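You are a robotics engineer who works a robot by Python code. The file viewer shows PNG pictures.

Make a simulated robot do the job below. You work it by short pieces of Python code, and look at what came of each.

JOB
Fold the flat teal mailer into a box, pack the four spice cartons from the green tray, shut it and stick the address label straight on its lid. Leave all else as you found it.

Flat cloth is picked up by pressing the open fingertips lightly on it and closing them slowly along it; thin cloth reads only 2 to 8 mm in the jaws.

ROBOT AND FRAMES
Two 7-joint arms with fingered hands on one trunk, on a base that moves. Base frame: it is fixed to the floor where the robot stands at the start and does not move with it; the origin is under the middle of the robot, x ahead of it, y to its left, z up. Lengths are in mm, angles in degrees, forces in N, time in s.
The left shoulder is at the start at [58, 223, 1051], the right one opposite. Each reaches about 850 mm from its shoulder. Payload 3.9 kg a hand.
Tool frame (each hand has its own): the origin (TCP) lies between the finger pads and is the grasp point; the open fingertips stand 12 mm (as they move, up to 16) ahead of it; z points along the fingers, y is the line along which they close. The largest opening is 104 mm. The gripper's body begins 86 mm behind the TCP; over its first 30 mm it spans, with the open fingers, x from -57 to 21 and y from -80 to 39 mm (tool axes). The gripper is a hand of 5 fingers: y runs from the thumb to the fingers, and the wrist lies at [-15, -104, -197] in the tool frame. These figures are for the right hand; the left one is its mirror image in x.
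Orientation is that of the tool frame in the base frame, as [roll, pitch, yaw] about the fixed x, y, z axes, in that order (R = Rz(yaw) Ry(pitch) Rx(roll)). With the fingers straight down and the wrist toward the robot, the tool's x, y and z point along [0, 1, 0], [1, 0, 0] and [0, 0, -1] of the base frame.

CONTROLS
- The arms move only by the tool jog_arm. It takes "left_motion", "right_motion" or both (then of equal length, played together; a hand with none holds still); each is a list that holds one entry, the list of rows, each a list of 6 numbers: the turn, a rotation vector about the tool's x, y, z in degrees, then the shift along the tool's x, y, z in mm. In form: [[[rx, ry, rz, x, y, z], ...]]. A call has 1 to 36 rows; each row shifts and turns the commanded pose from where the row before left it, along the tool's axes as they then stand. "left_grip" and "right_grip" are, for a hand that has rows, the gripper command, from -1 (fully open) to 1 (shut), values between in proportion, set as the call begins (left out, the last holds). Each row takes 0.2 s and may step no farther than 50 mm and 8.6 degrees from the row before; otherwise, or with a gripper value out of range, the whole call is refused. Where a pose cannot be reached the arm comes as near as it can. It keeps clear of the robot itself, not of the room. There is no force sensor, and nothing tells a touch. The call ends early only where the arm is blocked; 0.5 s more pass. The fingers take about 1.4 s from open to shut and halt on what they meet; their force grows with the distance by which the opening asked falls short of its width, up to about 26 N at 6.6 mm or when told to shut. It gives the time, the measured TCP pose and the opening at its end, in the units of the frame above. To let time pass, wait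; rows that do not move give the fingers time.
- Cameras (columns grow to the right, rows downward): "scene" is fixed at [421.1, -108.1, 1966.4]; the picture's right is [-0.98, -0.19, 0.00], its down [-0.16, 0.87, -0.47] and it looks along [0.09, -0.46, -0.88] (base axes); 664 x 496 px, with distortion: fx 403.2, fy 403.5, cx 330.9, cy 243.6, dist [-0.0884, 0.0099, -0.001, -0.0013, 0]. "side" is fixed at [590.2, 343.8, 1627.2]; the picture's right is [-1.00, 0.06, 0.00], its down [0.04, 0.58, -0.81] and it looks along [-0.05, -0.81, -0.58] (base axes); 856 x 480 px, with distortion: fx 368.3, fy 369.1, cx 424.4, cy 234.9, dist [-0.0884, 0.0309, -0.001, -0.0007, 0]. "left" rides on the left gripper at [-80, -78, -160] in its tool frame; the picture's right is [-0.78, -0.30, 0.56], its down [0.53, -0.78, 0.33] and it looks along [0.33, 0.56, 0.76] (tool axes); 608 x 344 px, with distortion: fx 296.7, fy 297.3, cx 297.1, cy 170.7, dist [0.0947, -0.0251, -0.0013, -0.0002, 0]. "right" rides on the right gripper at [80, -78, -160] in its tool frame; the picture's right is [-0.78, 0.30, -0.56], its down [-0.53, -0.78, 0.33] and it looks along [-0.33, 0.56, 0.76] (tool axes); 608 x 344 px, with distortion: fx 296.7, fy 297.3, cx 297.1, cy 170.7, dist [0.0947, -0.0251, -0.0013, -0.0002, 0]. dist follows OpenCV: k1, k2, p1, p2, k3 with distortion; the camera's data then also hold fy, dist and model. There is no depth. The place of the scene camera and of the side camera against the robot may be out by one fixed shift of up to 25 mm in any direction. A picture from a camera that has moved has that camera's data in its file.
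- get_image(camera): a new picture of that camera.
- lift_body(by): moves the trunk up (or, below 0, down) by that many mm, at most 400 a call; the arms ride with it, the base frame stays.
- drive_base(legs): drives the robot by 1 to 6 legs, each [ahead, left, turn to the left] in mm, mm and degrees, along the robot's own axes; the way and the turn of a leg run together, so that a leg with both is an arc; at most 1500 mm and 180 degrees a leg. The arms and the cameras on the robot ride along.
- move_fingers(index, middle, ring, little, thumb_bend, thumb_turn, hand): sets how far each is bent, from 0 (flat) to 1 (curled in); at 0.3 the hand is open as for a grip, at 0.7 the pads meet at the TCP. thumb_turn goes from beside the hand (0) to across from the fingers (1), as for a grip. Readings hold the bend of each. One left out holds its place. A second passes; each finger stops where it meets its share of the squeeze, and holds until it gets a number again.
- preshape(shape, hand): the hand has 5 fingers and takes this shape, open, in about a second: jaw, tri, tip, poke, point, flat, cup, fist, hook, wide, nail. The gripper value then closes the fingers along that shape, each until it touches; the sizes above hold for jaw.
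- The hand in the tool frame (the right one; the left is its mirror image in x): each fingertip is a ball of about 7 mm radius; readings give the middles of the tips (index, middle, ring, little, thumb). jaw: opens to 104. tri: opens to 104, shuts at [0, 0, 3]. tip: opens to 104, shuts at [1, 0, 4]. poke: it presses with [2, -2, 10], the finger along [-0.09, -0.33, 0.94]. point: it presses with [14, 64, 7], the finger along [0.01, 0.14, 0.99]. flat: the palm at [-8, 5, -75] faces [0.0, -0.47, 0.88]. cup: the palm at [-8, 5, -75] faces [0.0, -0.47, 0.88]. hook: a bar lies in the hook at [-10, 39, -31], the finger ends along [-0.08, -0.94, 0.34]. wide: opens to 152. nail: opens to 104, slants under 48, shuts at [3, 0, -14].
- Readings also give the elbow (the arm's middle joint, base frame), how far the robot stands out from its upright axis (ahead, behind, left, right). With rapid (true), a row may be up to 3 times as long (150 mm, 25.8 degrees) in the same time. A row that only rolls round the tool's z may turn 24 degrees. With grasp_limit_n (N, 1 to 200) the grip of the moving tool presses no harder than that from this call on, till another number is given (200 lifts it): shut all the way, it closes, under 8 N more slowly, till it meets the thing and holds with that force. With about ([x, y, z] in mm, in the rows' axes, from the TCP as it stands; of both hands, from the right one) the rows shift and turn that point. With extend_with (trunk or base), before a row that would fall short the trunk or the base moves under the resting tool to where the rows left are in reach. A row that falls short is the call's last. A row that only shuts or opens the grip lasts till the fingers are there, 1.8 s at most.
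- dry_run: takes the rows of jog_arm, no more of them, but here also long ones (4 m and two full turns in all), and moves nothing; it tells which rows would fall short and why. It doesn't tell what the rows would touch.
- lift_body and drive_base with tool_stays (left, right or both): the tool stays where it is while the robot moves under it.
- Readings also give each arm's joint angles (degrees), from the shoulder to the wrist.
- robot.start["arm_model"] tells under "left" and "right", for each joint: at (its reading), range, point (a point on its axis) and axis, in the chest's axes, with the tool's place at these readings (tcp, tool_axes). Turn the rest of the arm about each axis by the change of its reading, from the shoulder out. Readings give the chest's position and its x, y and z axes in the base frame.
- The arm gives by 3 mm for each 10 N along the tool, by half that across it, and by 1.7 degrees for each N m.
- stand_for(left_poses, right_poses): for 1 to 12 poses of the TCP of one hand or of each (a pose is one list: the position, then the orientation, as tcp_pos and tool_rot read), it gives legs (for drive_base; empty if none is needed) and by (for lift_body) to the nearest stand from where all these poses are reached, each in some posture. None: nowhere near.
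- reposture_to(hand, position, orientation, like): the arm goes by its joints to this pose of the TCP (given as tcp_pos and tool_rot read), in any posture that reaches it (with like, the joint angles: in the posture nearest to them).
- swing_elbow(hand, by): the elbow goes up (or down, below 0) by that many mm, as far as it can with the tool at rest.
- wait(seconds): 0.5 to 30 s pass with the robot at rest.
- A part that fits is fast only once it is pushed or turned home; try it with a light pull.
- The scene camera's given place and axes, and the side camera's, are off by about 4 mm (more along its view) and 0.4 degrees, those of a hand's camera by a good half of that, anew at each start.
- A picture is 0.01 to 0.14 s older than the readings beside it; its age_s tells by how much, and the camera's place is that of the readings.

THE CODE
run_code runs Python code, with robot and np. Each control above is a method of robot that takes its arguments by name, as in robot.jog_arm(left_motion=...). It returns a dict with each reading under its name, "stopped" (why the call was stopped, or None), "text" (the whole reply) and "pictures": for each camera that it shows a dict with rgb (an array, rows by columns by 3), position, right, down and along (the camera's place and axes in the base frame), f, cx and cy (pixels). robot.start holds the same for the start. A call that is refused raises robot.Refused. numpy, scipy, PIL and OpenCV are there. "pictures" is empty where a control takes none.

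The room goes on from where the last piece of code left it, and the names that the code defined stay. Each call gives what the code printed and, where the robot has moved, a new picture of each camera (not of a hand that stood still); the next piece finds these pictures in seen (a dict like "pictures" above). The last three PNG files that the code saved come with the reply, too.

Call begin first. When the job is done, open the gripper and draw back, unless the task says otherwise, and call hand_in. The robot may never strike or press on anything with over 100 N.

Request:
begin()

```text
The code runs in /workdir/runs/start0.
clock: 0.0
left_tcp_pos: [502.6, -20.4, 988.6]
left_tool_rot: [-180.0, -0.1, 90.1]
left_grip_width: 103.7
left_shape: jaw
left_bend: [0.3, 0.3, 0.3, 0.3, 0.3, 0.97]
left_fingertips: [[-6.2, 58.3, 2.4], [11.1, 58.8, 4.0], [28.5, 60.5, 0.0], [42.8, 57.4, -17.6], [0.3, -59.0, 2.6]]
left_joint angles: [104.9, 14.0, -71.1, 101.5, -118.9, 104.7, -101.4]
left_elbow: [377.3, 286.0, 1087.0]
right_tcp_pos: [176.5, -581.6, 1041.7]
right_tool_rot: [-180.0, 0.1, 90.2]
right_grip_width: 103.5
right_shape: jaw
right_bend: [0.3, 0.3, 0.3, 0.3, 0.3, 0.97]
right_fingertips: [[5.3, 58.3, 2.8], [-11.2, 58.8, 4.3], [-27.3, 59.7, -0.5], [-43.0, 57.4, -19.0], [0.5, -58.3, 2.1]]
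right_joint angles: [97.5, 132.0, -53.2, 104.6, 115.5, -88.9, -19.4]
right_elbow: [-147.4, -475.8, 1071.6]
trunk travel left (down, up): [-175.0, 216.0]
robot x, y, heading: [0.2, -0.2, 0.4]
stands out: [579.0, 425.0, 344.0, 645.0]
chest position: [17.8, -2.4, 1057.0]
chest axes: [[0.986, 0.0004, -0.1666], [0.0, 1.0, 0.0022], [0.1666, -0.0021, 0.986]]
at 0 s; pictures: scene, right, left, side
```

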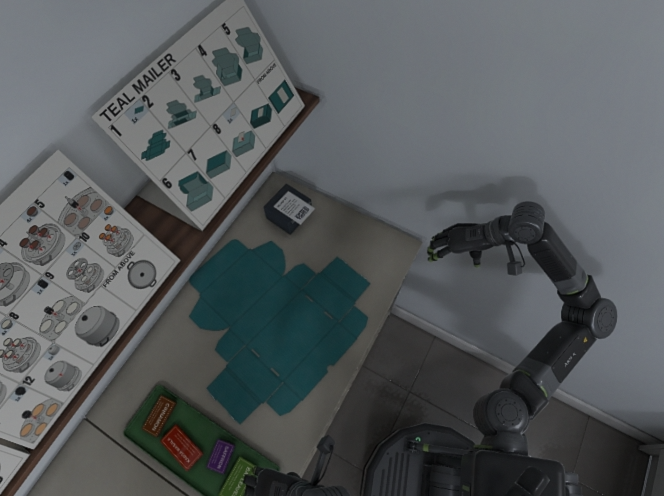

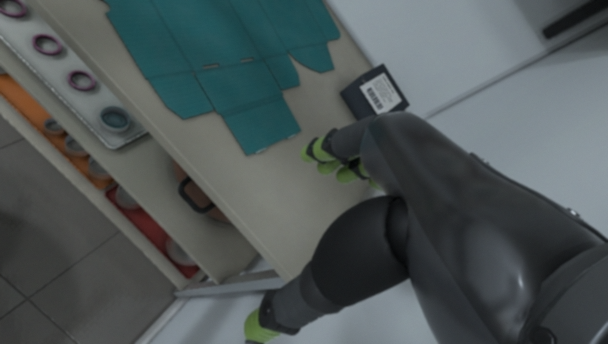

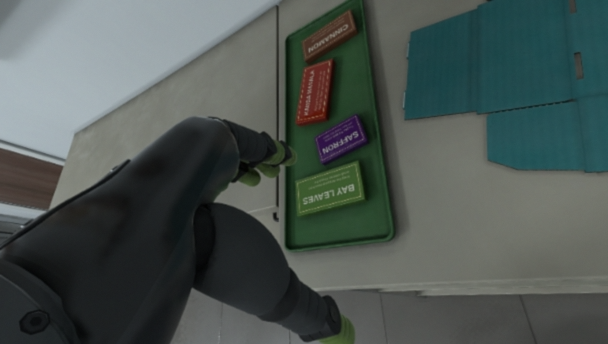

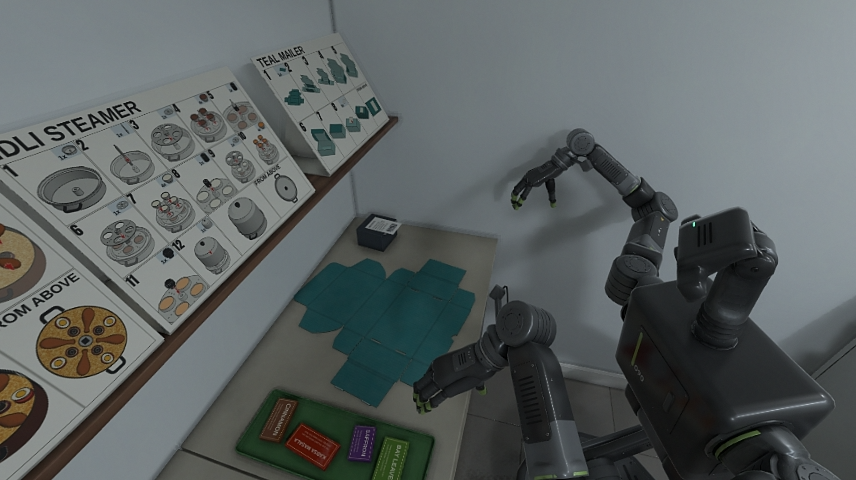

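```python
from PIL import Image
import cv2, json
print(robot.start.keys())
P=robot.start['pictures']
for k,v in P.items():
    print(k,{a:(b if a!='rgb' else b.shape) for a,b in v.items()})
def crop(pic,box,s,name):
    im=Image.fromarray(pic['rgb'] if isinstance(pic,dict) else pic).crop(box)
    im=im.resize((int(im.width*s),int(im.height*s)),Image.BICUBIC); im.save(name)
crop(P['scene'],(80,0,330,240),5,'a.png')
crop(P['scene'],(110,160,430,496),4,'b.png')
crop(P['side'],(240,20,410,190),6,'c.png')
print(robot.start['arm_model'])
print(robot.start['text'])
```

```text
dict_keys(['stopped', 'text', 'clock', 'left_tcp_pos', 'left_tool_rot', 'left_grip_width', 'left_shape', 'left_bend', 'left_fingertips', 'left_joint angles', 'left_elbow', 'right_tcp_pos', 'right_tool_rot', 'right_grip_width', 'right_shape', 'right_bend', 'right_fingertips', 'right_joint angles', 'right_elbow', 'trunk travel left (down, up)', 'robot x, y, heading', 'stands out', 'chest position', 'chest axes', 'pictures', 'arm_model'])
scene {'position': array([ 421.1, -108.1, 1966.4]), 'right': array([-0.9827, -0.1853,  0.    ]), 'down': array([-0.1639,  0.8691, -0.4668]), 'along': array([ 0.0865, -0.4587, -0.8844]), 'f': 403.2, 'cx': 330.9, 'cy': 243.6, 'fy': 403.5, 'dist': array([-0.0884,  0.0099, -0.001 , -0.0013,  0.    ]), 'model': 'radial', 'age_s': 0.092, 'rgb': (496, 664, 3)}
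right {'position': array([  99.6, -501.2, 1202.8]), 'right': array([ 0.2963, -0.7761,  0.5566]), 'down': array([-0.7763, -0.5352, -0.3329]), 'along': array([ 0.5562, -0.3335, -0.7612]), 'f': 296.7, 'cx': 297.1, 'cy': 170.7, 'fy': 297.3, 'dist': array([ 0.0947, -0.0251, -0.0013, -0.0002,  0.    ]), 'model': 'radial', 'age_s': 0.033, 'rgb': (344, 608, 3)}
left {'position': array([ 424.6,  -99.7, 1149.4]), 'right': array([-0.2967, -0.7763, -0.5562]), 'down': array([-0.777 ,  0.5348, -0.332 ]), 'along': array([ 0.5552,  0.3337, -0.7618]), 'f': 296.7, 'cx': 297.1, 'cy': 170.7, 'fy': 297.3, 'dist': array([ 0.0947, -0.0251, -0.0013, -0.0002,  0.    ]), 'model': 'radial', 'age_s': 0.048, 'rgb': (344, 608, 3)}
side {'position': array([ 590.2,  343.8, 1627.2]), 'right': array([-0.998 ,  0.0631,  0.    ]), 'down': array([ 0.0368,  0.5821, -0.8123]), 'along': array([-0.0513, -0.8107, -0.5832]), 'f': 368.3, 'cx': 424.4, 'cy': 234.9, 'fy': 369.1, 'dist': array([-0.0884,  0.0309, -0.001 , -0.0007,  0.    ]), 'model': 'radial', 'age_s': 0.107, 'rgb': (480, 856, 3)}
{'left': {'at': [104.91, 13.99, -71.09, 101.54, -118.94, 104.69, -101.41], 'range': [[-66.0, 170.0], [-23.0, 147.0], [-147.0, 147.0], [2.0, 144.0], [-164.0, 164.0], [-115.0, 115.0], [-172.0, 172.0]], 'point': [[39.9, 155.8, 0.3], [39.9, 225.3, 0.1], [132.1, 249.1, 24.6], [349.9, 286.2, 89.3], [363.7, 195.6, 126.3], [352.7, 0.9, 191.4], [392.7, 0.7, 153.6]], 'axis': [[-0.0004, -1.0, 0.0021], [-0.2574, 0.0022, 0.9663], [-0.9377, -0.2419, -0.2492], [0.3191, -0.3165, -0.8933], [0.0532, 0.9471, -0.3165], [0.6737, 0.2, 0.7114], [-0.7264, 0.0027, 0.6872]], 'slides': [False, False, False, False, False, False, False], 'tcp': [488.6, -14.8, 14.3], 'tool_axes': [[0.0005, 1.0, -0.0034], [0.986, 0.0001, 0.1666], [0.1666, -0.0034, -0.986]]},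 'right': {'at': [97.52, 132.02, -53.16, 104.58, 115.46, -88.92, -19.38], 'range': [[-66.0, 170.0], [-23.0, 147.0], [-147.0, 147.0], [2.0, 144.0], [-164.0, 164.0], [-115.0, 115.0], [-172.0, 172.0]], 'point': [[39.8, -151.3, 0.9], [39.8, -220.8, 1.1], [-25.5, -293.8, -7.4], [-167.5, -474.8, -13.7], [-113.8, -523.9, 53.2], [22.2, -591.7, 191.7], [62.2, -591.9, 153.9]], 'axis': [[-0.0004, -1.0, 0.0021], [0.131, -0.0022, -0.9914], [-0.6639, -0.7429, -0.0861], [-0.5463, 0.4031, 0.7342], [0.6614, -0.3302, 0.6734], [-0.2292, -0.9439, -0.2377], [0.7265, -0.0033, -0.6871]], 'slides': [False, False, False, False, False, False, False], 'tcp': [158.1, -577.5, 14.6], 'tool_axes': [[0.0012, 1.0, -0.0036], [0.986, -0.0006, 0.1667], [0.1667, -0.0037, -0.986]]}}
clock: 0.0
left_tcp_pos: [502.6, -20.4, 988.6]
left_tool_rot: [-180.0, -0.1, 90.1]
left_grip_width: 103.7
left_shape: jaw
left_bend: [0.3, 0.3, 0.3, 0.3, 0.3, 0.97]
left_fingertips: [[-6.2, 58.3, 2.4], [11.1, 58.8, 4.0], [28.5, 60.5, 0.0], [42.8, 57.4, -17.6], [0.3, -59.0, 2.6]]
left_joint angles: [104.9, 14.0, -71.1, 101.5, -118.9, 104.7, -101.4]
left_elbow: [377.3, 286.0, 1087.0]
right_tcp_pos: [176.5, -581.6, 1041.7]
right_tool_rot: [-180.0, 0.1, 90.2]
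right_grip_width: 103.5
right_shape: jaw
right_bend: [0.3, 0.3, 0.3, 0.3, 0.3, 0.97]
right_fingertips: [[5.3, 58.3, 2.8], [-11.2, 58.8, 4.3], [-27.3, 59.7, -0.5], [-43.0, 57.4, -19.0], [0.5, -58.3, 2.1]]
right_joint angles: [97.5, 132.0, -53.2, 104.6, 115.5, -88.9, -19.4]
right_elbow: [-147.4, -475.8, 1071.6]
trunk travel left (down, up): [-175.0, 216.0]
robot x, y, heading: [0.2, -0.2, 0.4]
stands out: [579.0, 425.0, 344.0, 645.0]
chest position: [17.8, -2.4, 1057.0]
chest axes: [[0.986, 0.0004, -0.1666], [0.0, 1.0, 0.0022], [0.1666, -0.0021, 0.986]]
at 0 s; pictures: a.png, b.png, c.png
```

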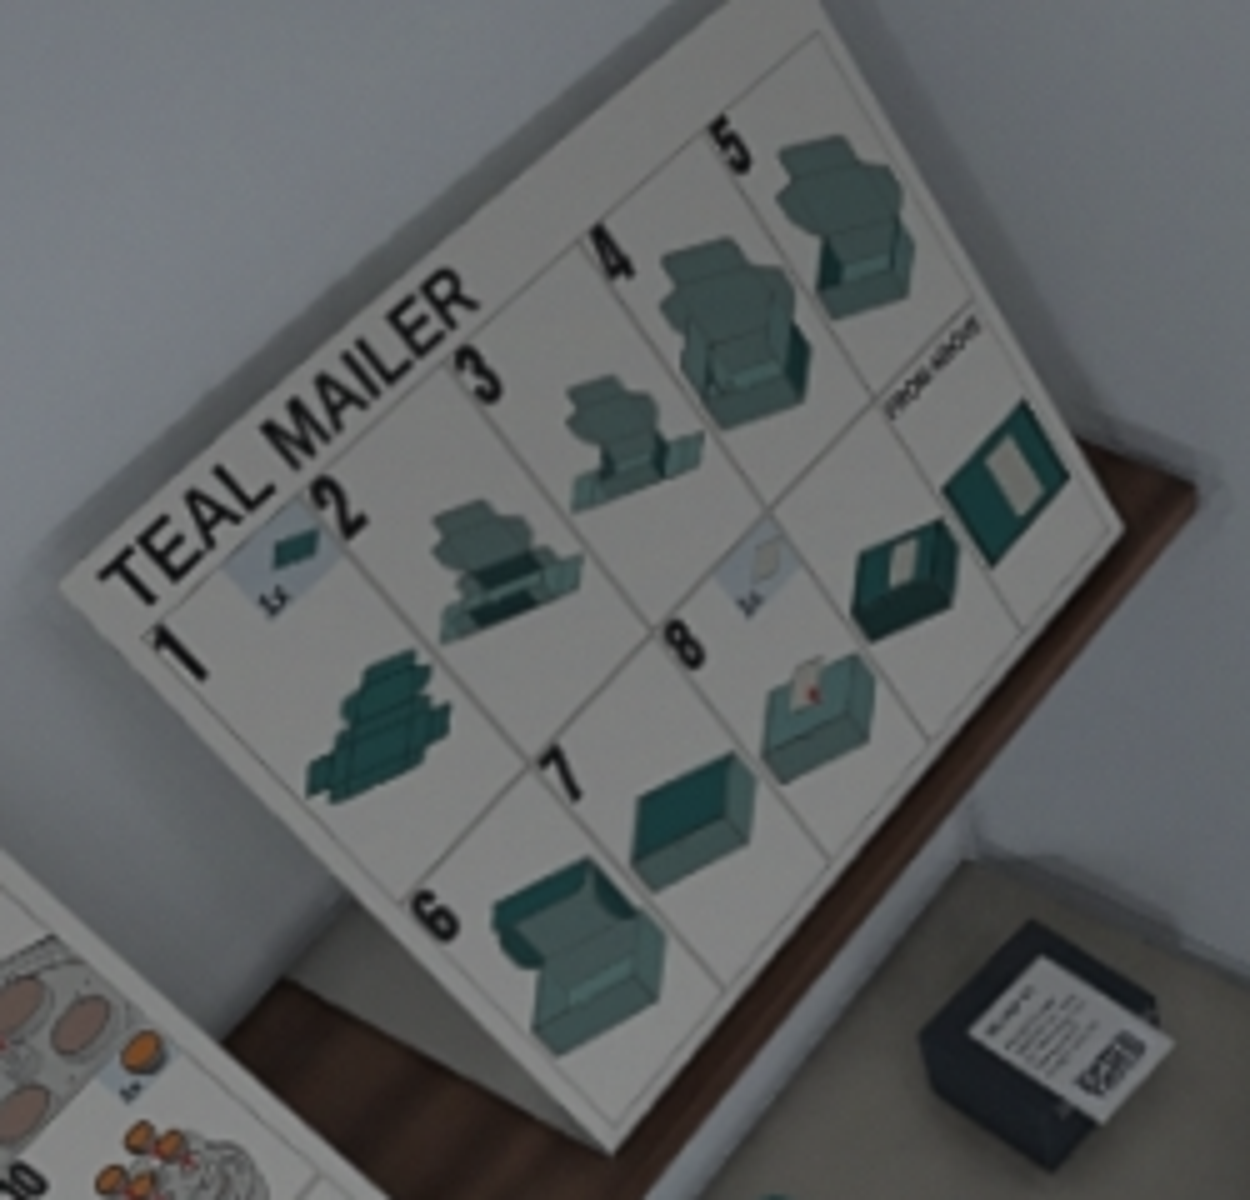

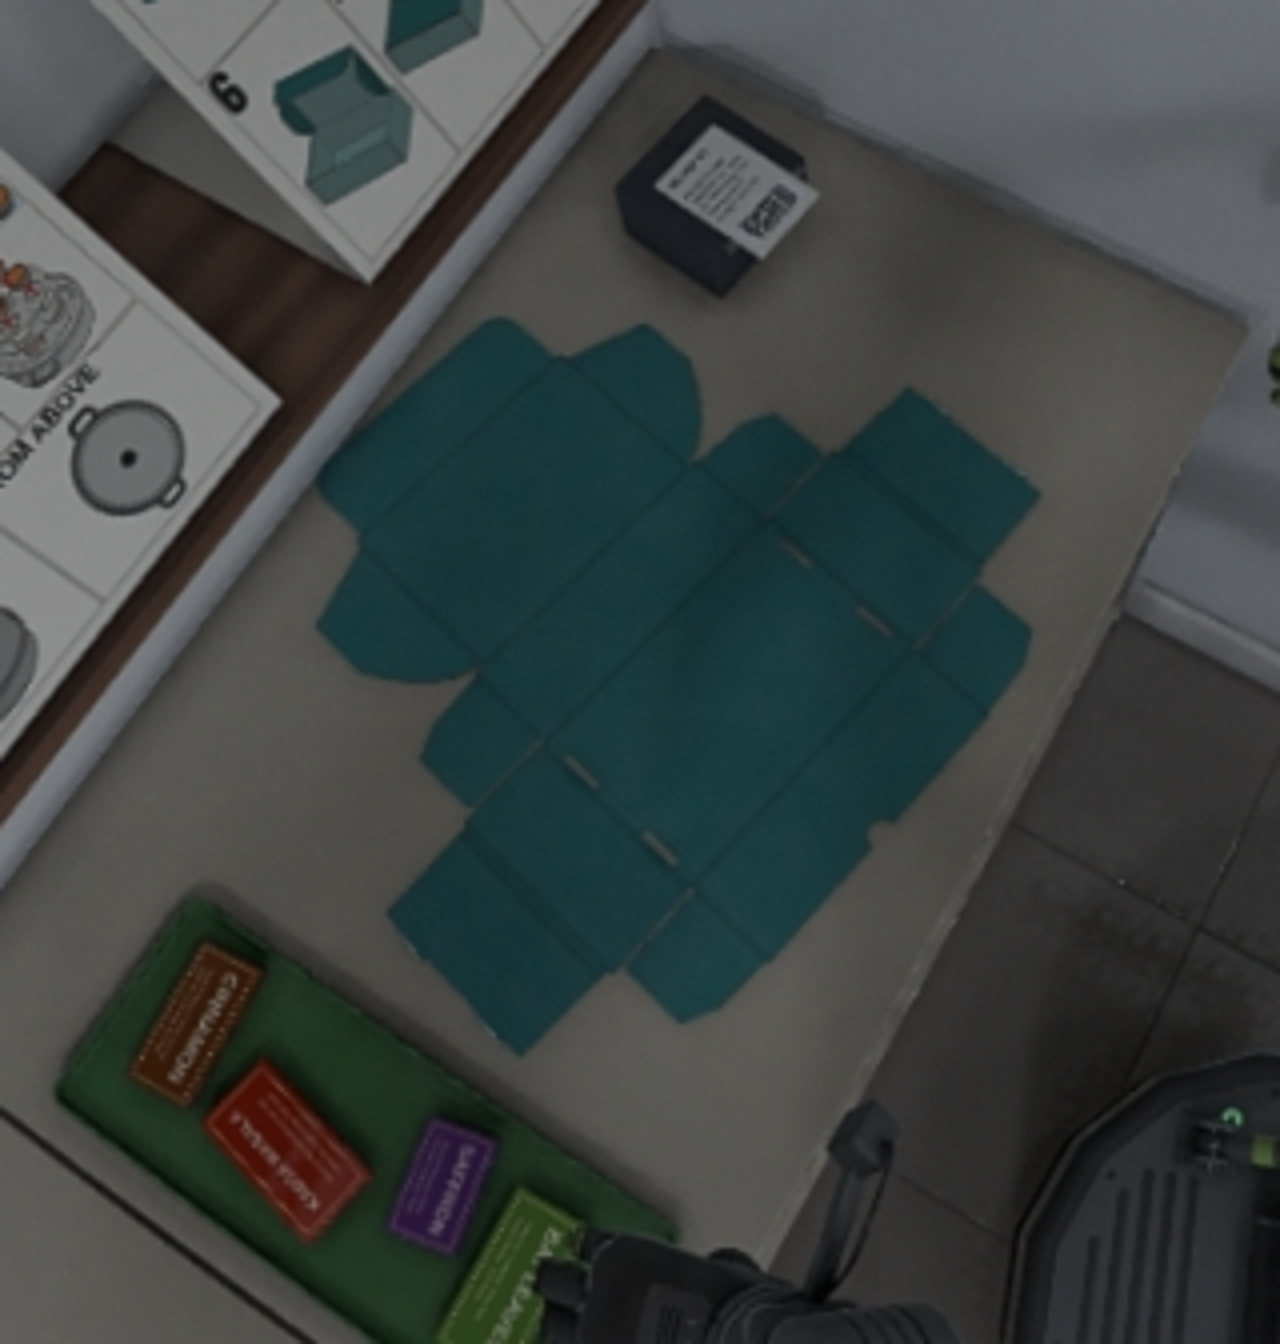

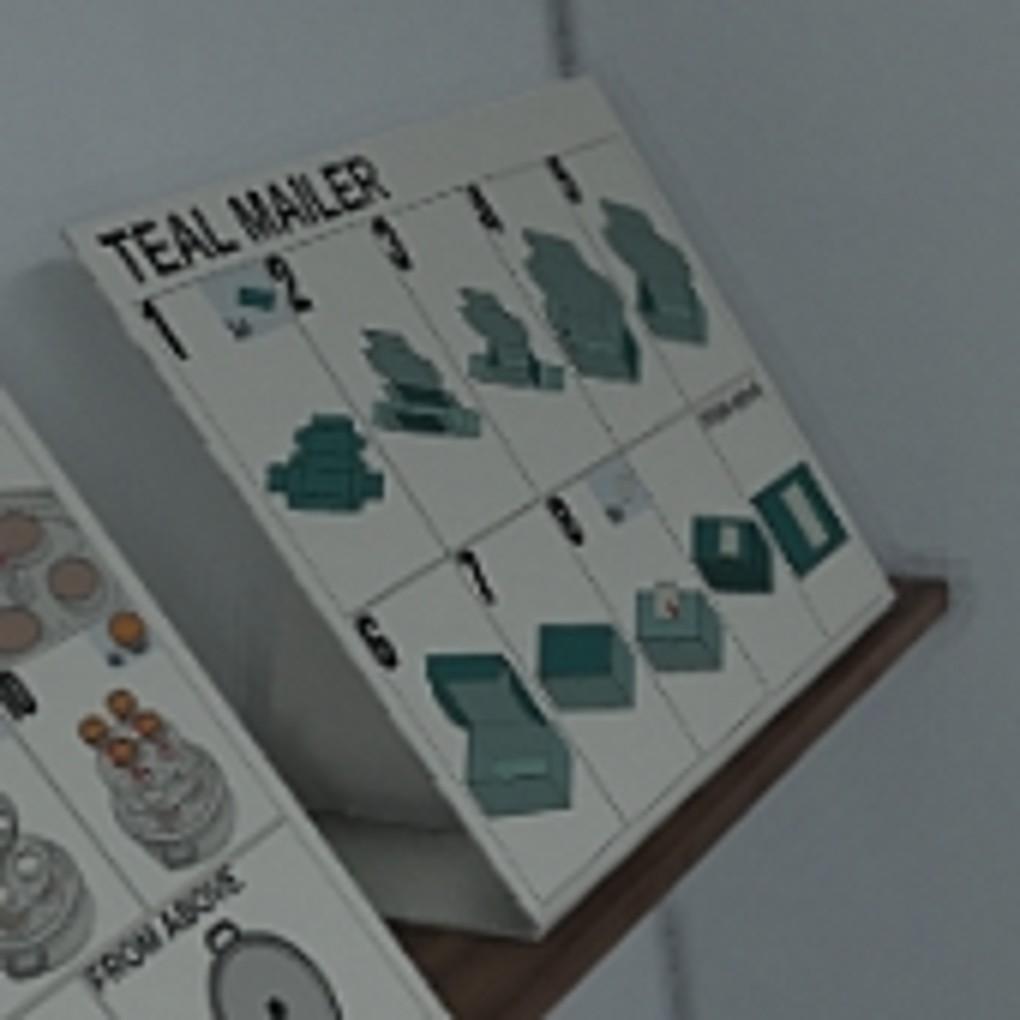

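```python
from scipy.spatial.transform import Rotation as Rot
np.set_printoptions(precision=1,suppress=True,linewidth=160)
def Kof(p): return np.array([[p['f'],0,p['cx']],[0,p.get('fy',p['f']),p['cy']],[0,0,1.]])
def Rc(p):
    M=np.array([p['right'],p['down'],p['along']],float)
    u,s,vt=np.linalg.svd(M); return u@vt
def ray(p,uv):
    n=cv2.undistortPointsIter(np.array([[uv]],float),Kof(p),np.array(p['dist'],float),None,None,(3,50,1e-9))[0,0]
    d=Rc(p).T@np.array([n[0],n[1],1.]); return np.array(p['position'],float),d/np.linalg.norm(d)
def proj(p,X):
    X=np.atleast_2d(np.array(X,float))
    c=(X-np.array(p['position']))@Rc(p).T
    uv,_=cv2.projectPoints(c,np.zeros(3),np.zeros(3),Kof(p),np.array(p['dist'],float))
    return uv[:,0]
def onz(p,uv,z):
    o,d=ray(p,uv); return o+d*(z-o[2])/d[2]
def tri(obs):
    A=np.zeros((3,3));b=np.zeros(3);rs=[]
    for p,uv in obs:
        o,d=ray(p,uv);M=np.eye(3)-np.outer(d,d);A+=M;b+=M@o;rs.append((o,M))
    X=np.linalg.solve(A,b); return X,[round(float(np.linalg.norm(M@(X-o))),1) for o,M in rs]
def crop(pic,box,s,name,gain=1.0):
    a=pic['rgb'] if isinstance(pic,dict) else pic
    a=np.clip(a.astype(float)*gain,0,255).astype(np.uint8)
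    im=Image.fromarray(a).crop(box)
    im=im.resize((int(im.width*s),int(im.height*s)),Image.BICUBIC); im.save(name)
crop(P['side'],(220,200,520,480),4,'a.png',1.6)
crop(P['left'],(250,0,608,300),3.5,'b.png',1.6)
crop(P['right'],(80,0,440,300),3.5,'c.png',1.6)
```

```text
at 0 s; pictures: a.png, b.png, c.png
```

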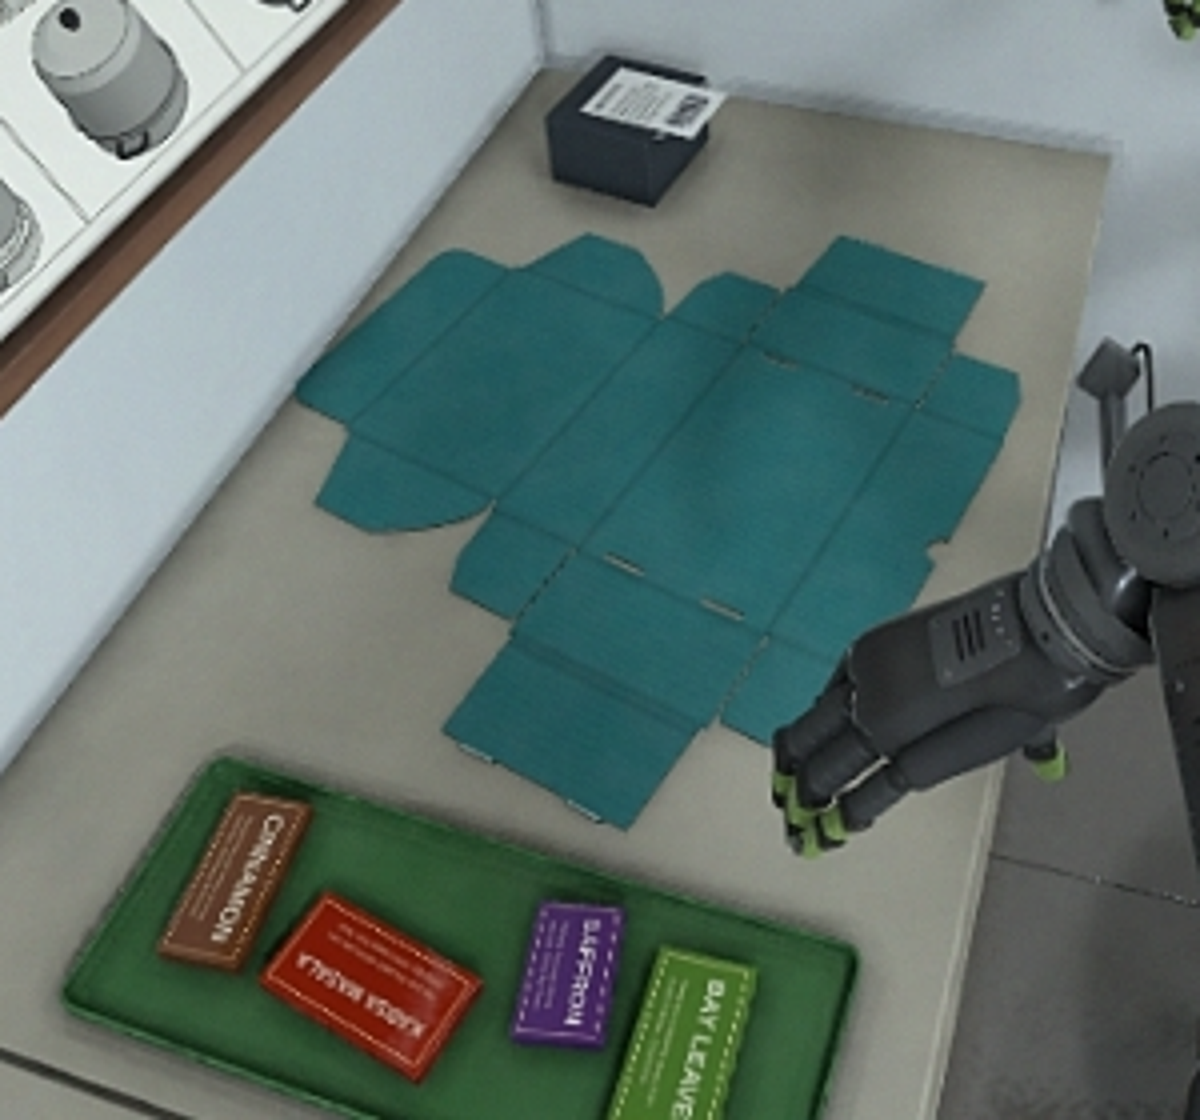

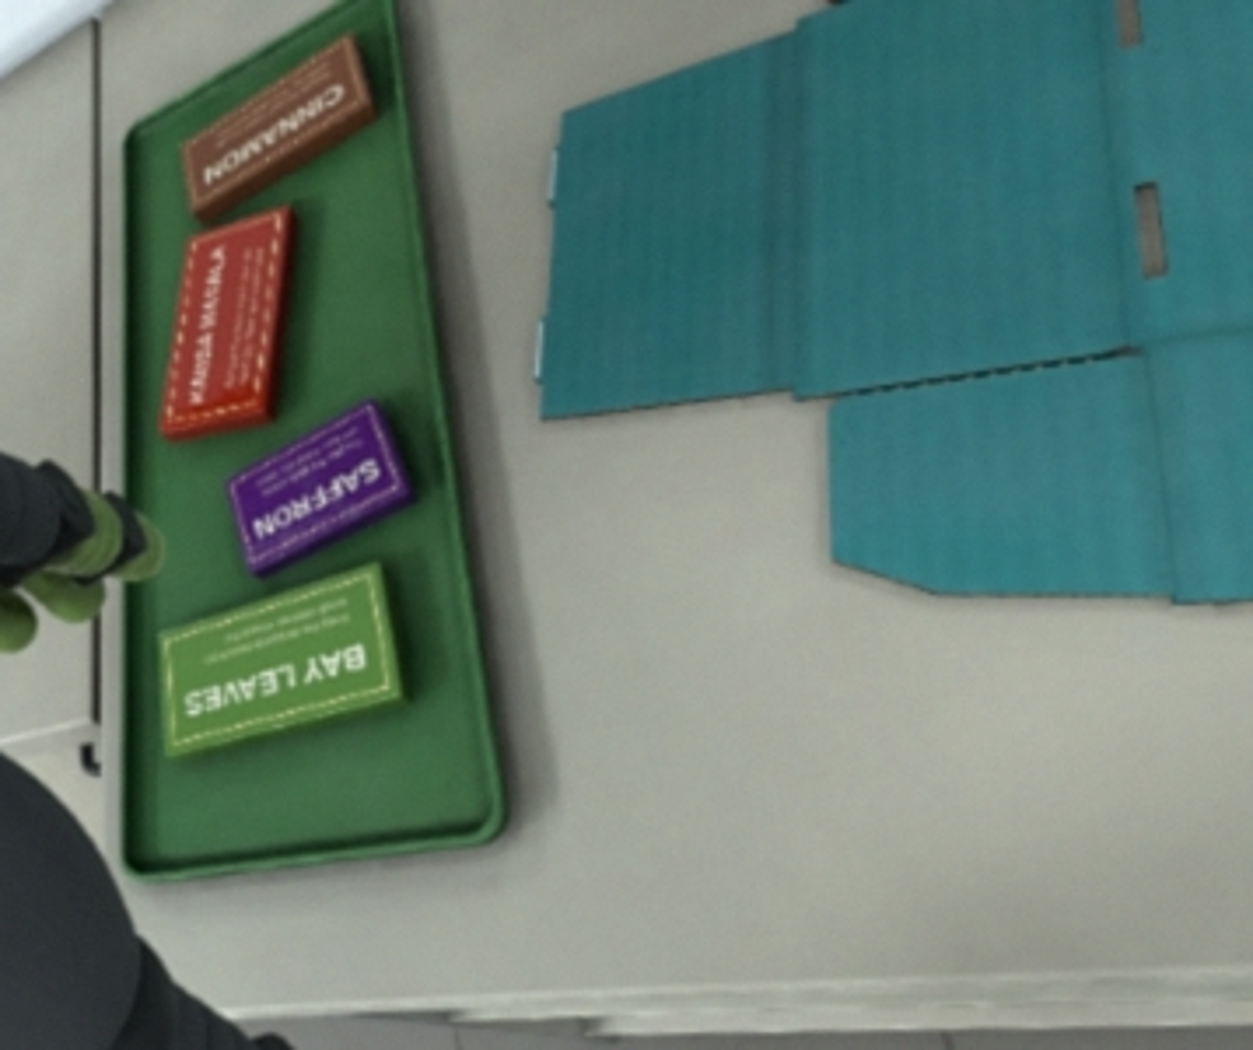

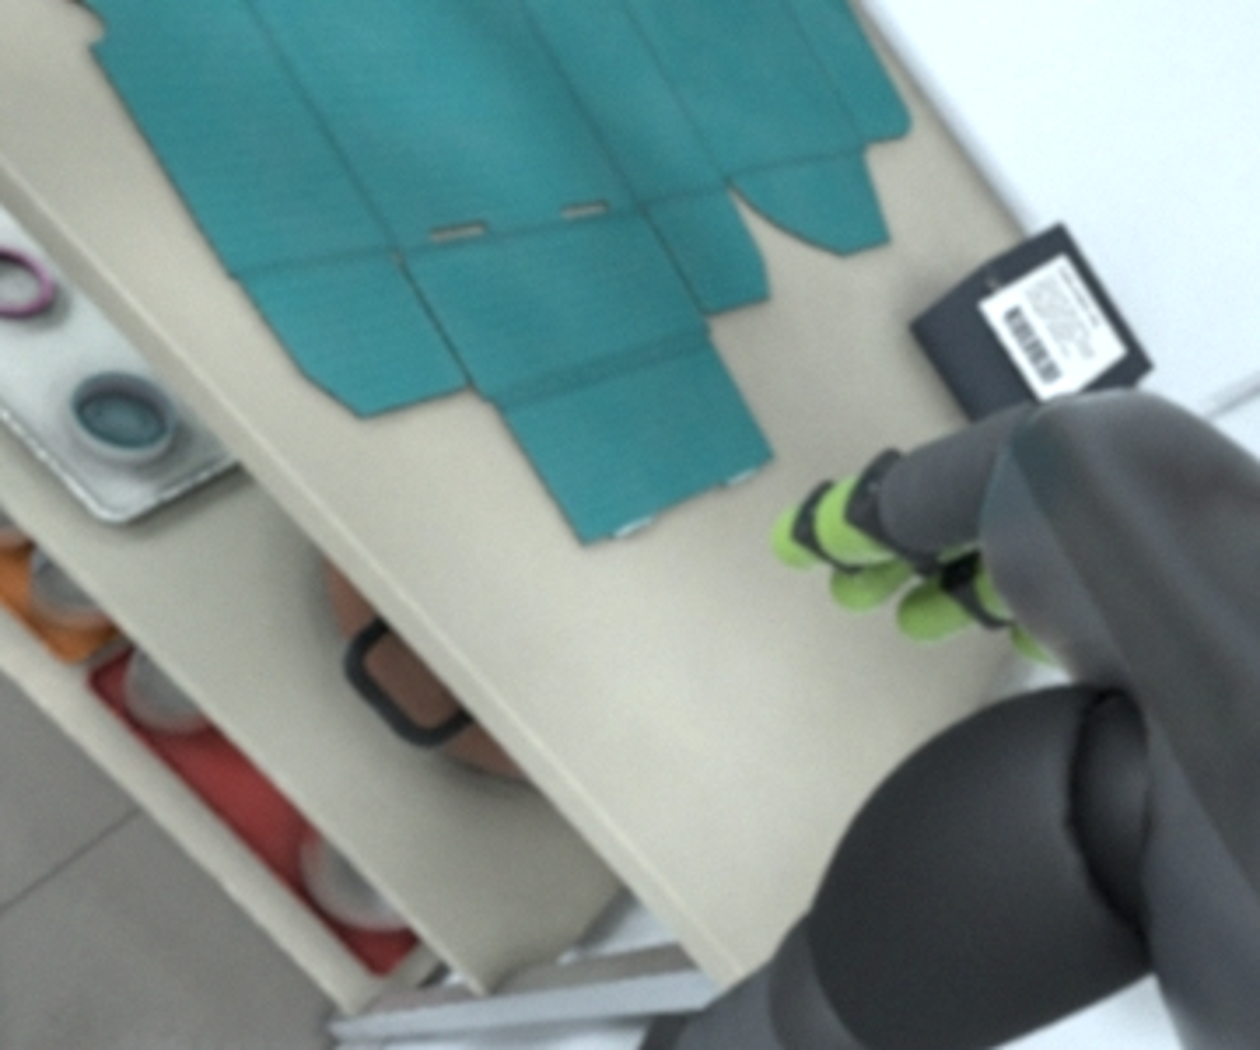

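```python
def S(x,y): return (110+x/4-0.375,160+y/4-0.375)
def D(x,y): return (220+x/4-0.375,200+y/4-0.375)
def L(x,y): return (250+x/3.5-0.36,y/3.5-0.36)
def Rr(x,y): return (80+x/3.5-0.36,y/3.5-0.36)
pts={
'Ltip_front':dict(scene=S(522,1056),side=D(626,830),left=L(541,419)),
'Ltip_back':dict(scene=S(388,912),side=D(443,731),left=L(564,112)),
'Rtip_front':dict(scene=S(1041,494),side=D(986,284),right=Rr(584,546)),
'Rtip_back':dict(scene=S(910,387),side=D(840,236),right=Rr(773,458)),
'baseFL':dict(scene=S(694,886),side=D(768,636),left=L(1138,349)),
'baseFR':dict(scene=S(914,648),side=D(917,407),right=Rr(398,254)),
'baseBR':dict(scene=S(772,516),side=D(750,342),right=Rr(642,206)),
'baseBL':dict(scene=S(545,742),side=D(578,548)),
'lidBR':dict(scene=S(694,460),side=D(664,316),right=Rr(728,183)),
'lidBL':dict(scene=S(480,668),side=D(496,500)),
'lidFR':dict(scene=S(562,357),side=D(514,268),right=Rr(864,148)),
'lidFL':dict(scene=S(361,540),side=D(347,428)),
'tabFRcorner':dict(scene=S(1247,320),side=D(1112,155)),
'tabBRcorner':dict(scene=S(655,50),side=D(545,68)),
}
for k,v in pts.items():
    X,r=tri([(P[c],uv) for c,uv in v.items()])
    X2,r2=tri([(P[c],uv) for c,uv in v.items() if c in('scene','side')])
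    print(k,X,r,X2,r2)
```

```text
Ltip_front [ 675.  -124.2  774.8] [6.1, 7.2, 13.0] [ 677.4 -128.6  781.1] [0.3, 0.3]
Ltip_back [ 798.1 -199.8  773. ] [4.0, 6.2, 9.6] [ 797.6 -202.2  781. ] [0.6, 0.6]
Rtip_front [ 384.1 -599.8  782.5] [8.0, 6.5, 13.8] [ 388.  -602.8  788.9] [1.8, 1.8]
Rtip_back [ 505.2 -673.6  781.7] [6.4, 6.7, 12.8] [ 507.3 -677.   787.5] [0.5, 0.5]
baseFL [ 585.3 -263.3  766.6] [5.4, 8.3, 11.6] [ 587.3 -262.6  782.2] [1.0, 1.0]
baseFR [ 460.4 -457.4  785.8] [7.8, 5.4, 12.8] [ 464.1 -461.7  789.2] [1.7, 1.7]
baseBR [ 590.  -538.4  788.7] [8.1, 3.5, 11.5] [ 592.5 -547.   785.9] [1.6, 1.6]
baseBL [ 719.4 -341.4  786.1] [0.5, 0.5] [ 719.4 -341.4  786.1] [0.5, 0.5]
lidBR [ 661.4 -575.1  785.8] [7.6, 5.0, 12.3] [ 663.7 -581.5  787.2] [1.4, 1.4]
lidBL [ 781.6 -384.9  790.8] [0.5, 0.5] [ 781.6 -384.9  790.8] [0.5, 0.5]
lidFR [ 793.5 -646.8  783. ] [5.8, 5.9, 11.5] [ 795.  -651.6  786.2] [0.4, 0.4]
lidFL [ 906.1 -466.4  786.9] [0.2, 0.2] [ 906.1 -466.4  786.9] [0.2, 0.2]
tabFRcorner [ 236.8 -791.7  782. ] [4.8, 4.8] [ 236.8 -791.7  782. ] [4.8, 4.8]
tabBRcorner [ 796.2 -968.4  790.7] [0.9, 0.9] [ 796.2 -968.4  790.7] [0.9, 0.9]
at 0 s; pictures: none, as the robot has not moved
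```

```python
import time
def rect(p,z,origin,th,ur,vr,s=2,gain=1.5,grid=50):
    # top view: image up = +u, image left = +v
    c,sn=np.cos(np.radians(th)),np.sin(np.radians(th))
    us=np.arange(ur[1],ur[0],-1/s); vs=np.arange(vr[1],vr[0],-1/s)
    V,U=np.meshgrid(vs,us)
    X=np.stack([origin[0]+U*c-V*sn,origin[1]+U*sn+V*c,np.full_like(U,z)],-1).reshape(-1,3)
    cc=(X-np.array(p['position']))@Rc(p).T
    x=cc[:,0]/cc[:,2];y=cc[:,1]/cc[:,2];r2=x*x+y*y;k1,k2,p1,p2,k3=p['dist']
    f=1+k1*r2+k2*r2*r2
    xd=x*f+2*p1*x*y+p2*(r2+2*x*x);yd=y*f+p1*(r2+2*y*y)+2*p2*x*y
    mx=(xd*p['f']+p['cx']);my=(yd*p['fy']+p['cy'])
    bad=(cc[:,2]<=1)|(r2>2.5);mx[bad]=-10
    im=cv2.remap(p['rgb'],mx.reshape(U.shape).astype(np.float32),my.reshape(U.shape).astype(np.float32),cv2.INTER_CUBIC)
    im=np.clip(im*float(gain),0,255).astype(np.uint8)
    if grid:
        for u in range(int(np.ceil(ur[0]/grid)*grid),int(ur[1]),grid):
            for v in range(int(np.ceil(vr[0]/grid)*grid),int(vr[1]),grid):
                cv2.drawMarker(im,(int(round((vr[1]-v)*s)),int(round((ur[1]-u)*s))),(255,255,0),cv2.MARKER_CROSS,5,1)
            cv2.putText(im,str(u),(2,int((ur[1]-u)*s)+4),0,0.4,(255,255,0),1)
        for v in range(int(np.ceil(vr[0]/grid)*grid),int(vr[1]),grid):
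            cv2.putText(im,str(v),(int((vr[1]-v)*s)-12,12),0,0.4,(255,255,0),1)
    return im
def save(im,n): Image.fromarray(im).save(n)
save(rect(P['scene'],786,(0,0),-17.6,(100,1150),(-750,450),1.1,1.8),'a.png')
save(rect(P['side'],786,(0,0),-17.6,(100,1150),(-750,450),1.1,1.5),'b.png')
```

```text
at 0 s; pictures: a.png, b.png
```

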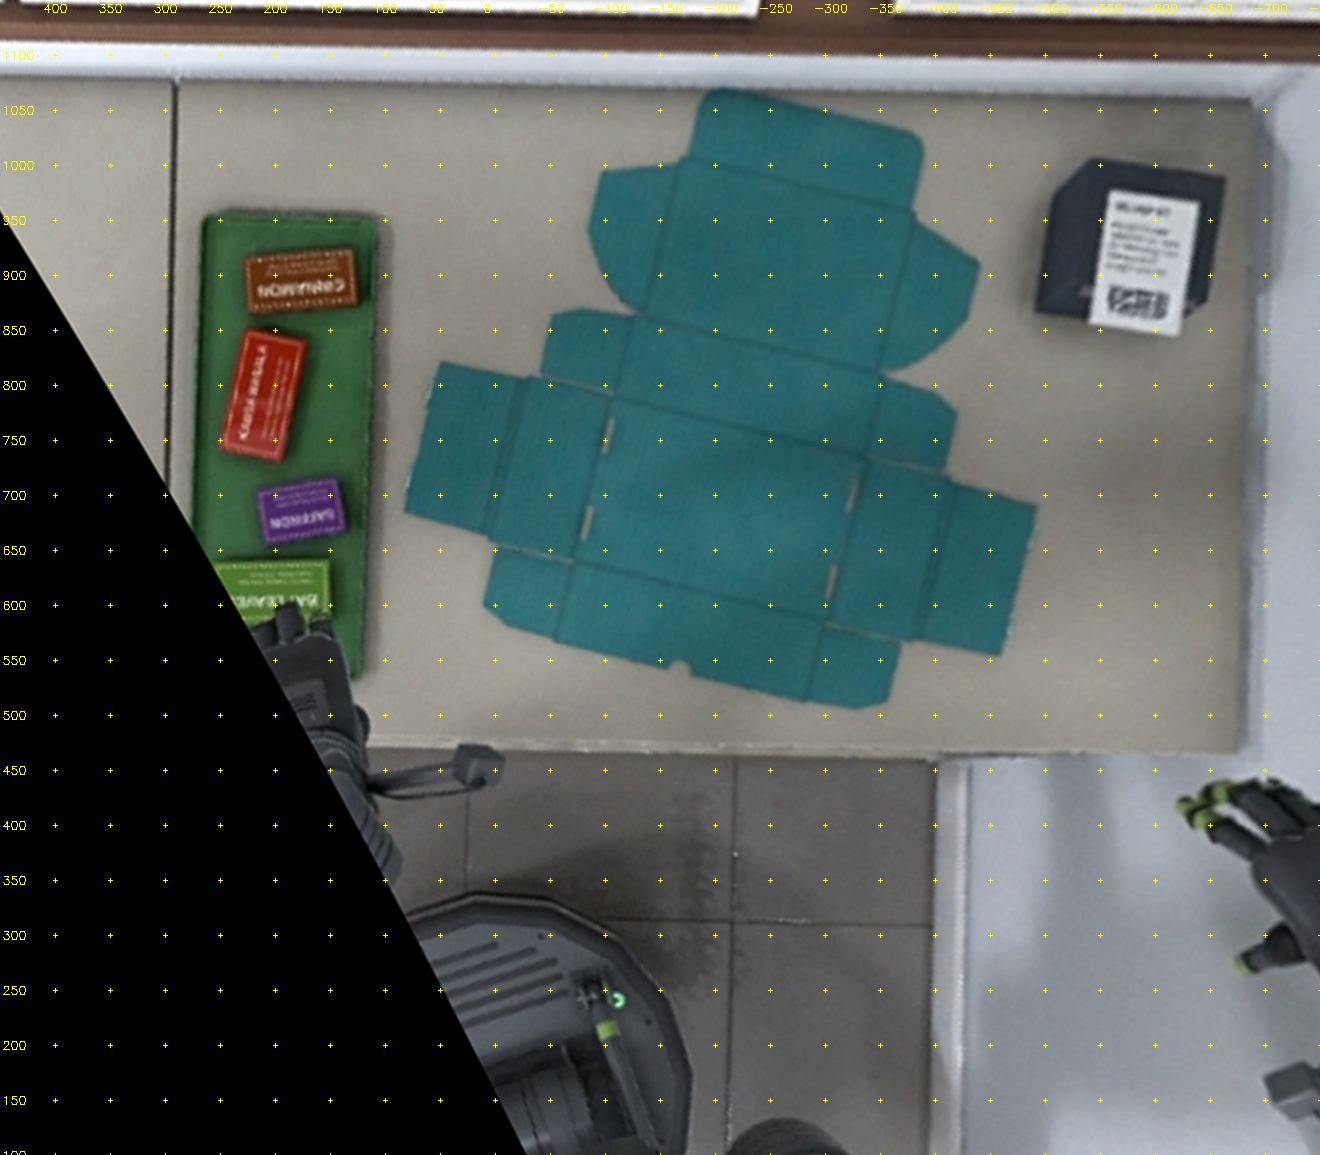

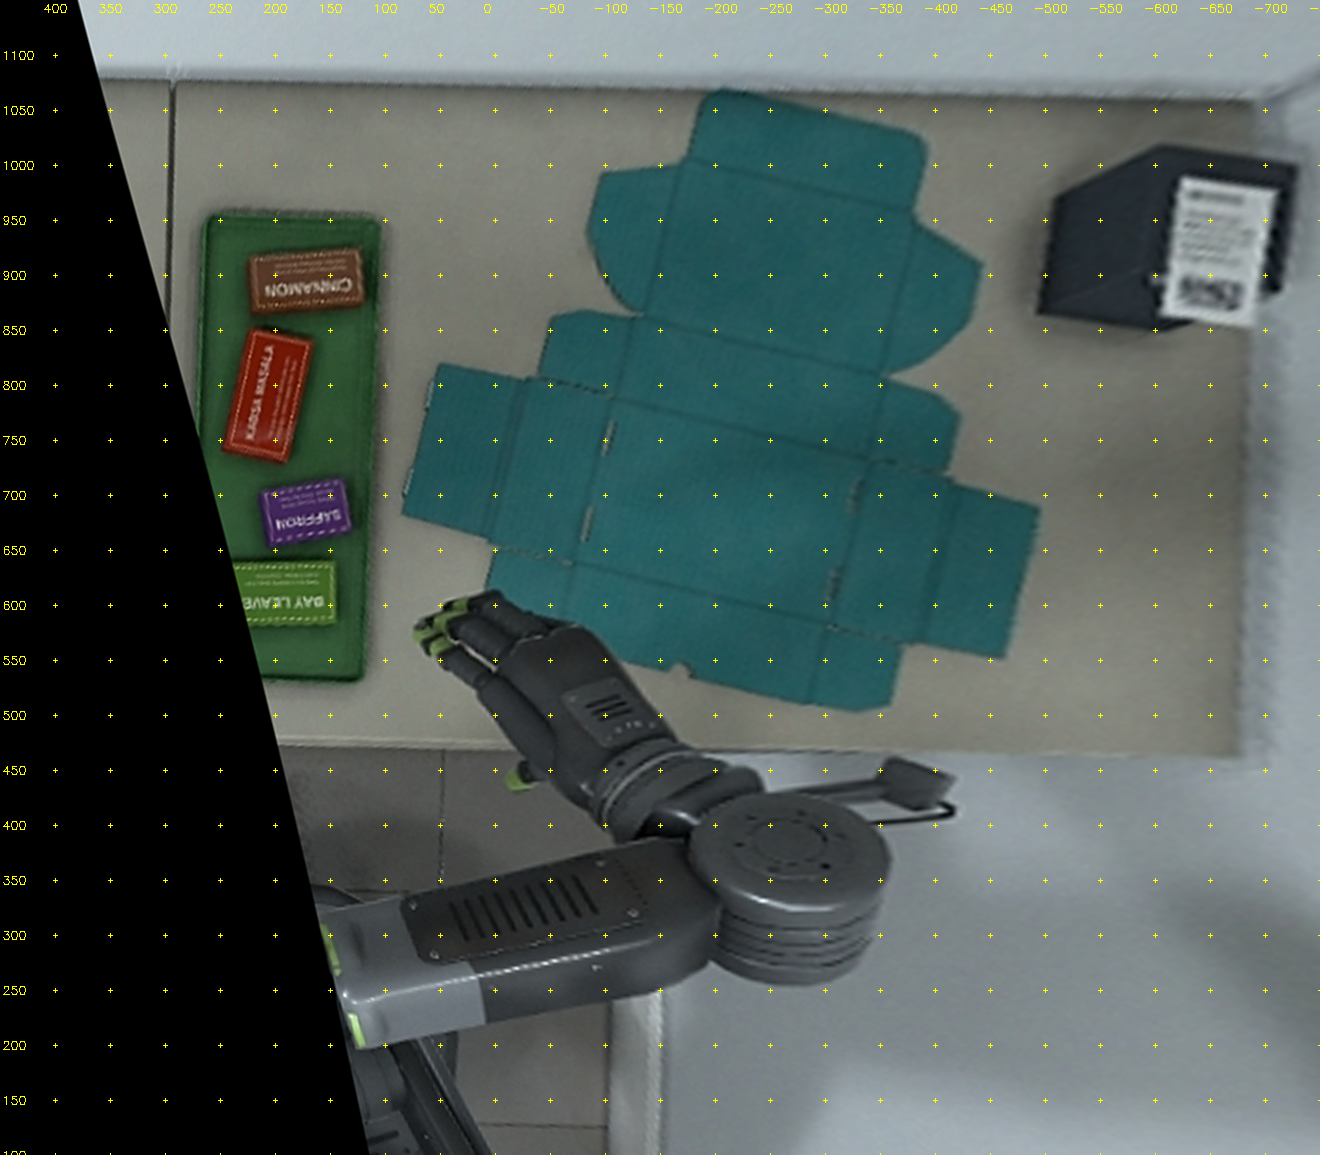

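```python
from scipy.spatial.transform import Slerp
TH=-18.4
def Rz(a): return Rot.from_euler('z',a,degrees=True).as_matrix()
def Ry(a): return Rot.from_euler('y',a,degrees=True).as_matrix()
def Rx(a): return Rot.from_euler('x',a,degrees=True).as_matrix()
WB=Rz(TH)   # work (table) frame -> base
def w2b(p): return np.array(p,float)@WB.T
def b2w(p): return np.array(p,float)@WB
R0=np.array([[0,1,0],[1,0,0],[0,0,-1.]]).T
def ori(yaw=0,pitch=0,roll=0):
    # work frame; pitch>0 tips the fingers forward(up); roll>0 tips the fingers to the left; yaw about z
    return Rz(yaw)@Rx(roll)@Ry(-pitch)@R0
ST=dict(robot.start)
def upd(r):
    for k,v in r.items():
        if k!='pictures': ST[k]=v
    return r
def meas(h):
    R=Rot.from_euler('xyz',ST[h+'_tool_rot'],degrees=True).as_matrix()
    return b2w(ST[h+'_tcp_pos']),WB.T@R
CMD={h:meas(h) for h in('left','right')}
def sync(*hs):
    for h in (hs or ('left','right')): CMD[h]=meas(h)
def tips(h):
    p,R=meas(h); return p+np.array(ST[h+'_fingertips'])@R.T
def interp(a,b,n):
    s=Slerp([0,1],Rot.from_matrix([a[1],b[1]]))
    return [(a[0]+(b[0]-a[0])*t,s(t).as_matrix()) for t in np.arange(1,n+1)/n]
def nsteps(a,b,step,astep):
    d=np.linalg.norm(b[0]-a[0]);an=np.degrees(Rot.from_matrix(a[1].T@b[1]).magnitude())
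    return max(1,int(np.ceil(d/step-1e-6)),int(np.ceil(an/astep-1e-6)))
def torows(a,poses):
    rows=[]
    for b in poses:
        rv=np.degrees(Rot.from_matrix(a[1].T@b[1]).as_rotvec());s=a[1].T@(b[0]-a[0])
        rows.append([float(x) for x in (*rv,*s)]);a=b
    return rows
def dense(h,wps,step,astep):
    a=CMD[h];out=[]
    for b in wps:
        b=(np.array(b[0],float),a[1] if b[1] is None else b[1])
        out+=interp(a,b,nsteps(a,b,step,astep));a=b
    return out
def report(h):
    p,R=meas(h);e=p-CMD[h][0];an=np.degrees(Rot.from_matrix(R@CMD[h][1].T).as_rotvec())
    print(h,'tcp',p,'err',e,'aerr',an,'w',ST[h+'_grip_width'],'elb',b2w(ST[h+'_elbow']).round(0),'q',np.round(ST[h+'_joint angles']).astype(int))
def play(paths,grips={},quiet=False,**kw):
    n=max(len(v) for v in paths.values())
    paths={h:list(v)+[v[-1]]*(n-len(v)) for h,v in paths.items()}
    for i in range(0,n,36):
        a={}
        for h,v in paths.items():
            a[h+'_motion']=[torows(CMD[h],v[i:i+36])]
            if h in grips and grips[h] is not None and i==0: a[h+'_grip']=grips[h]
        r=upd(robot.jog_arm(**a,**kw))
        for h,v in paths.items(): CMD[h]=v[i:i+36][-1]
        if r['stopped']:
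            print('STOPPED',r['stopped'])
            for h in paths: report(h)
            sync(*paths.keys()); return r
    if not quiet:
        for h in paths: report(h)
    return r
def go(h,p=None,R=None,grip=None,step=30,astep=7,quiet=False,**kw):
    return play({h:dense(h,[(CMD[h][0] if p is None else p,R)],step,astep)},{h:grip},quiet,**kw)
def go2(pl,Rl,pr,Rr_,step=30,astep=7,**kw):
    T={'left':(np.array(pl,float),CMD['left'][1] if Rl is None else Rl),'right':(np.array(pr,float),CMD['right'][1] if Rr_ is None else Rr_)}
    n=max(nsteps(CMD[h],T[h],step,astep) for h in T)
    return play({h:interp(CMD[h],T[h],n) for h in T},**kw)
def dry(h,wps):
    rows=torows(CMD[h],[(np.array(p,float),R) for p,R in wps])
    r=robot.dry_run(**{h+'_motion':[rows]}); print(r['text']); return r
print(CMD)
r=dry('right',[(b2w([380,-300,1060]),ori(18.4))])
r=dry('left',[(b2w([400,200,1060]),ori(18.4))])
```

```text
{'left': (array([483.3, 139.3, 988.6]), array([[-0.3,  0.9, -0. ],
       [ 0.9,  0.3,  0. ],
       [ 0. , -0. , -1. ]])), 'right': (array([ 351.1, -496.2, 1041.7]), array([[-0.3,  0.9,  0. ],
       [ 0.9,  0.3, -0. ],
       [-0. , -0. , -1. ]]))}
every row is in reach
right fingertips at the last pose, as now bent (base frame): [[439.0, -294.0, 1059.0], [440.0, -311.0, 1058.0], [440.0, -328.0, 1062.0], [438.0, -343.0, 1081.0], [322.0, -300.0, 1060.0]]
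every row is in reach
left fingertips at the last pose, as now bent (base frame): [[458.0, 197.0, 1057.0], [459.0, 214.0, 1056.0], [460.0, 231.0, 1060.0], [457.0, 246.0, 1079.0], [341.0, 203.0, 1058.0]]
at 0 s; pictures: scene, side
```

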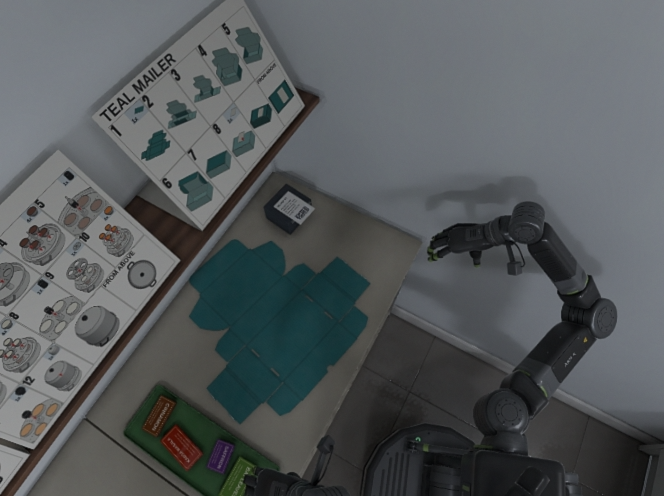

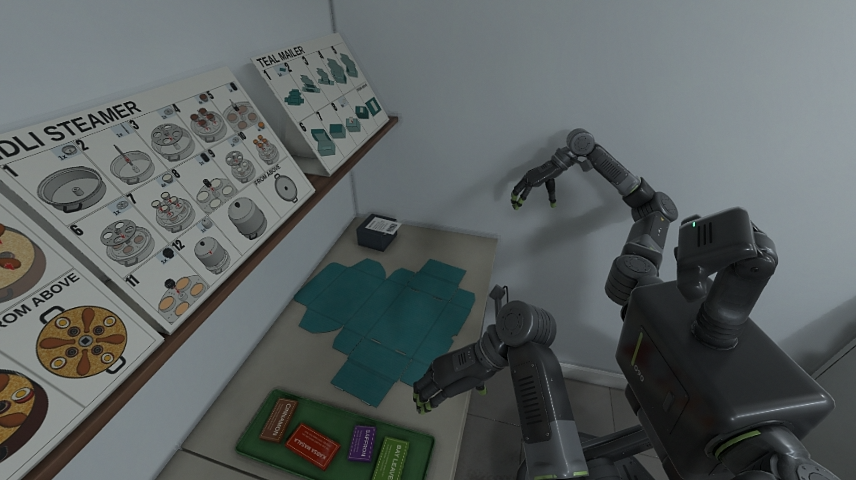

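```python
go2(b2w([420,200,1040]),ori(18.4),b2w([400,-280,1040]),ori(18.4))
print(ST['text'])
```

```text
left tcp [ 335.2  325.2 1039.4] err [-0.2  2.9 -0.6] aerr [0.1 0.1 0.1] w 103.7 elb [  77.  539. 1116.] q [ 117   57  -68  127  -96  101 -112]
right tcp [ 468.8 -138.  1041.4] err [0.9 1.5 1.4] aerr [-0.   0.1  0.2] w 103.6 elb [ 358. -427. 1056.] q [  95   66  -40  128   84 -108   54]
clock: 4.0
left_tcp_pos: [420.7, 202.8, 1039.4]
left_tool_rot: [-179.9, -0.1, 90.1]
left_grip_width: 103.7
left_shape: jaw
left_bend: [0.3, 0.3, 0.3, 0.3, 0.3, 0.97]
left_fingertips: [[-6.2, 58.3, 2.4], [11.1, 58.8, 4.0], [28.5, 60.5, 0.0], [42.8, 57.4, -17.6], [0.3, -59.0, 2.6]]
left_joint angles: [116.7, 56.6, -68.1, 127.0, -95.6, 100.6, -112.2]
left_elbow: [243.2, 487.4, 1116.0]
right_tcp_pos: [401.3, -278.9, 1041.4]
right_tool_rot: [-179.9, 0.0, 90.2]
right_grip_width: 103.6
right_shape: jaw
right_bend: [0.3, 0.3, 0.3, 0.3, 0.3, 0.97]
right_fingertips: [[5.3, 58.3, 2.8], [-11.2, 58.8, 4.3], [-27.3, 59.7, -0.5], [-43.0, 57.4, -19.0], [0.5, -58.3, 2.1]]
right_joint angles: [94.9, 65.8, -39.9, 128.0, 83.9, -108.2, 54.1]
right_elbow: [204.6, -517.7, 1055.9]
left joints allow a turn about the tool's z of: [50.0, -280.0]
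right joints allow a turn about the tool's z of: [130.0, -200.0]
trunk travel left (down, up): [-175.0, 216.0]
robot x, y, heading: [0.2, -0.2, 0.4]
stands out: [496.0, 424.0, 556.0, 594.0]
chest position: [19.4, -1.3, 1057.0]
chest axes: [[0.986, 0.0001, -0.167], [0.0, 1.0, 0.0003], [0.167, -0.0003, 0.986]]
at 4 s; pictures: scene, right, left, side
```

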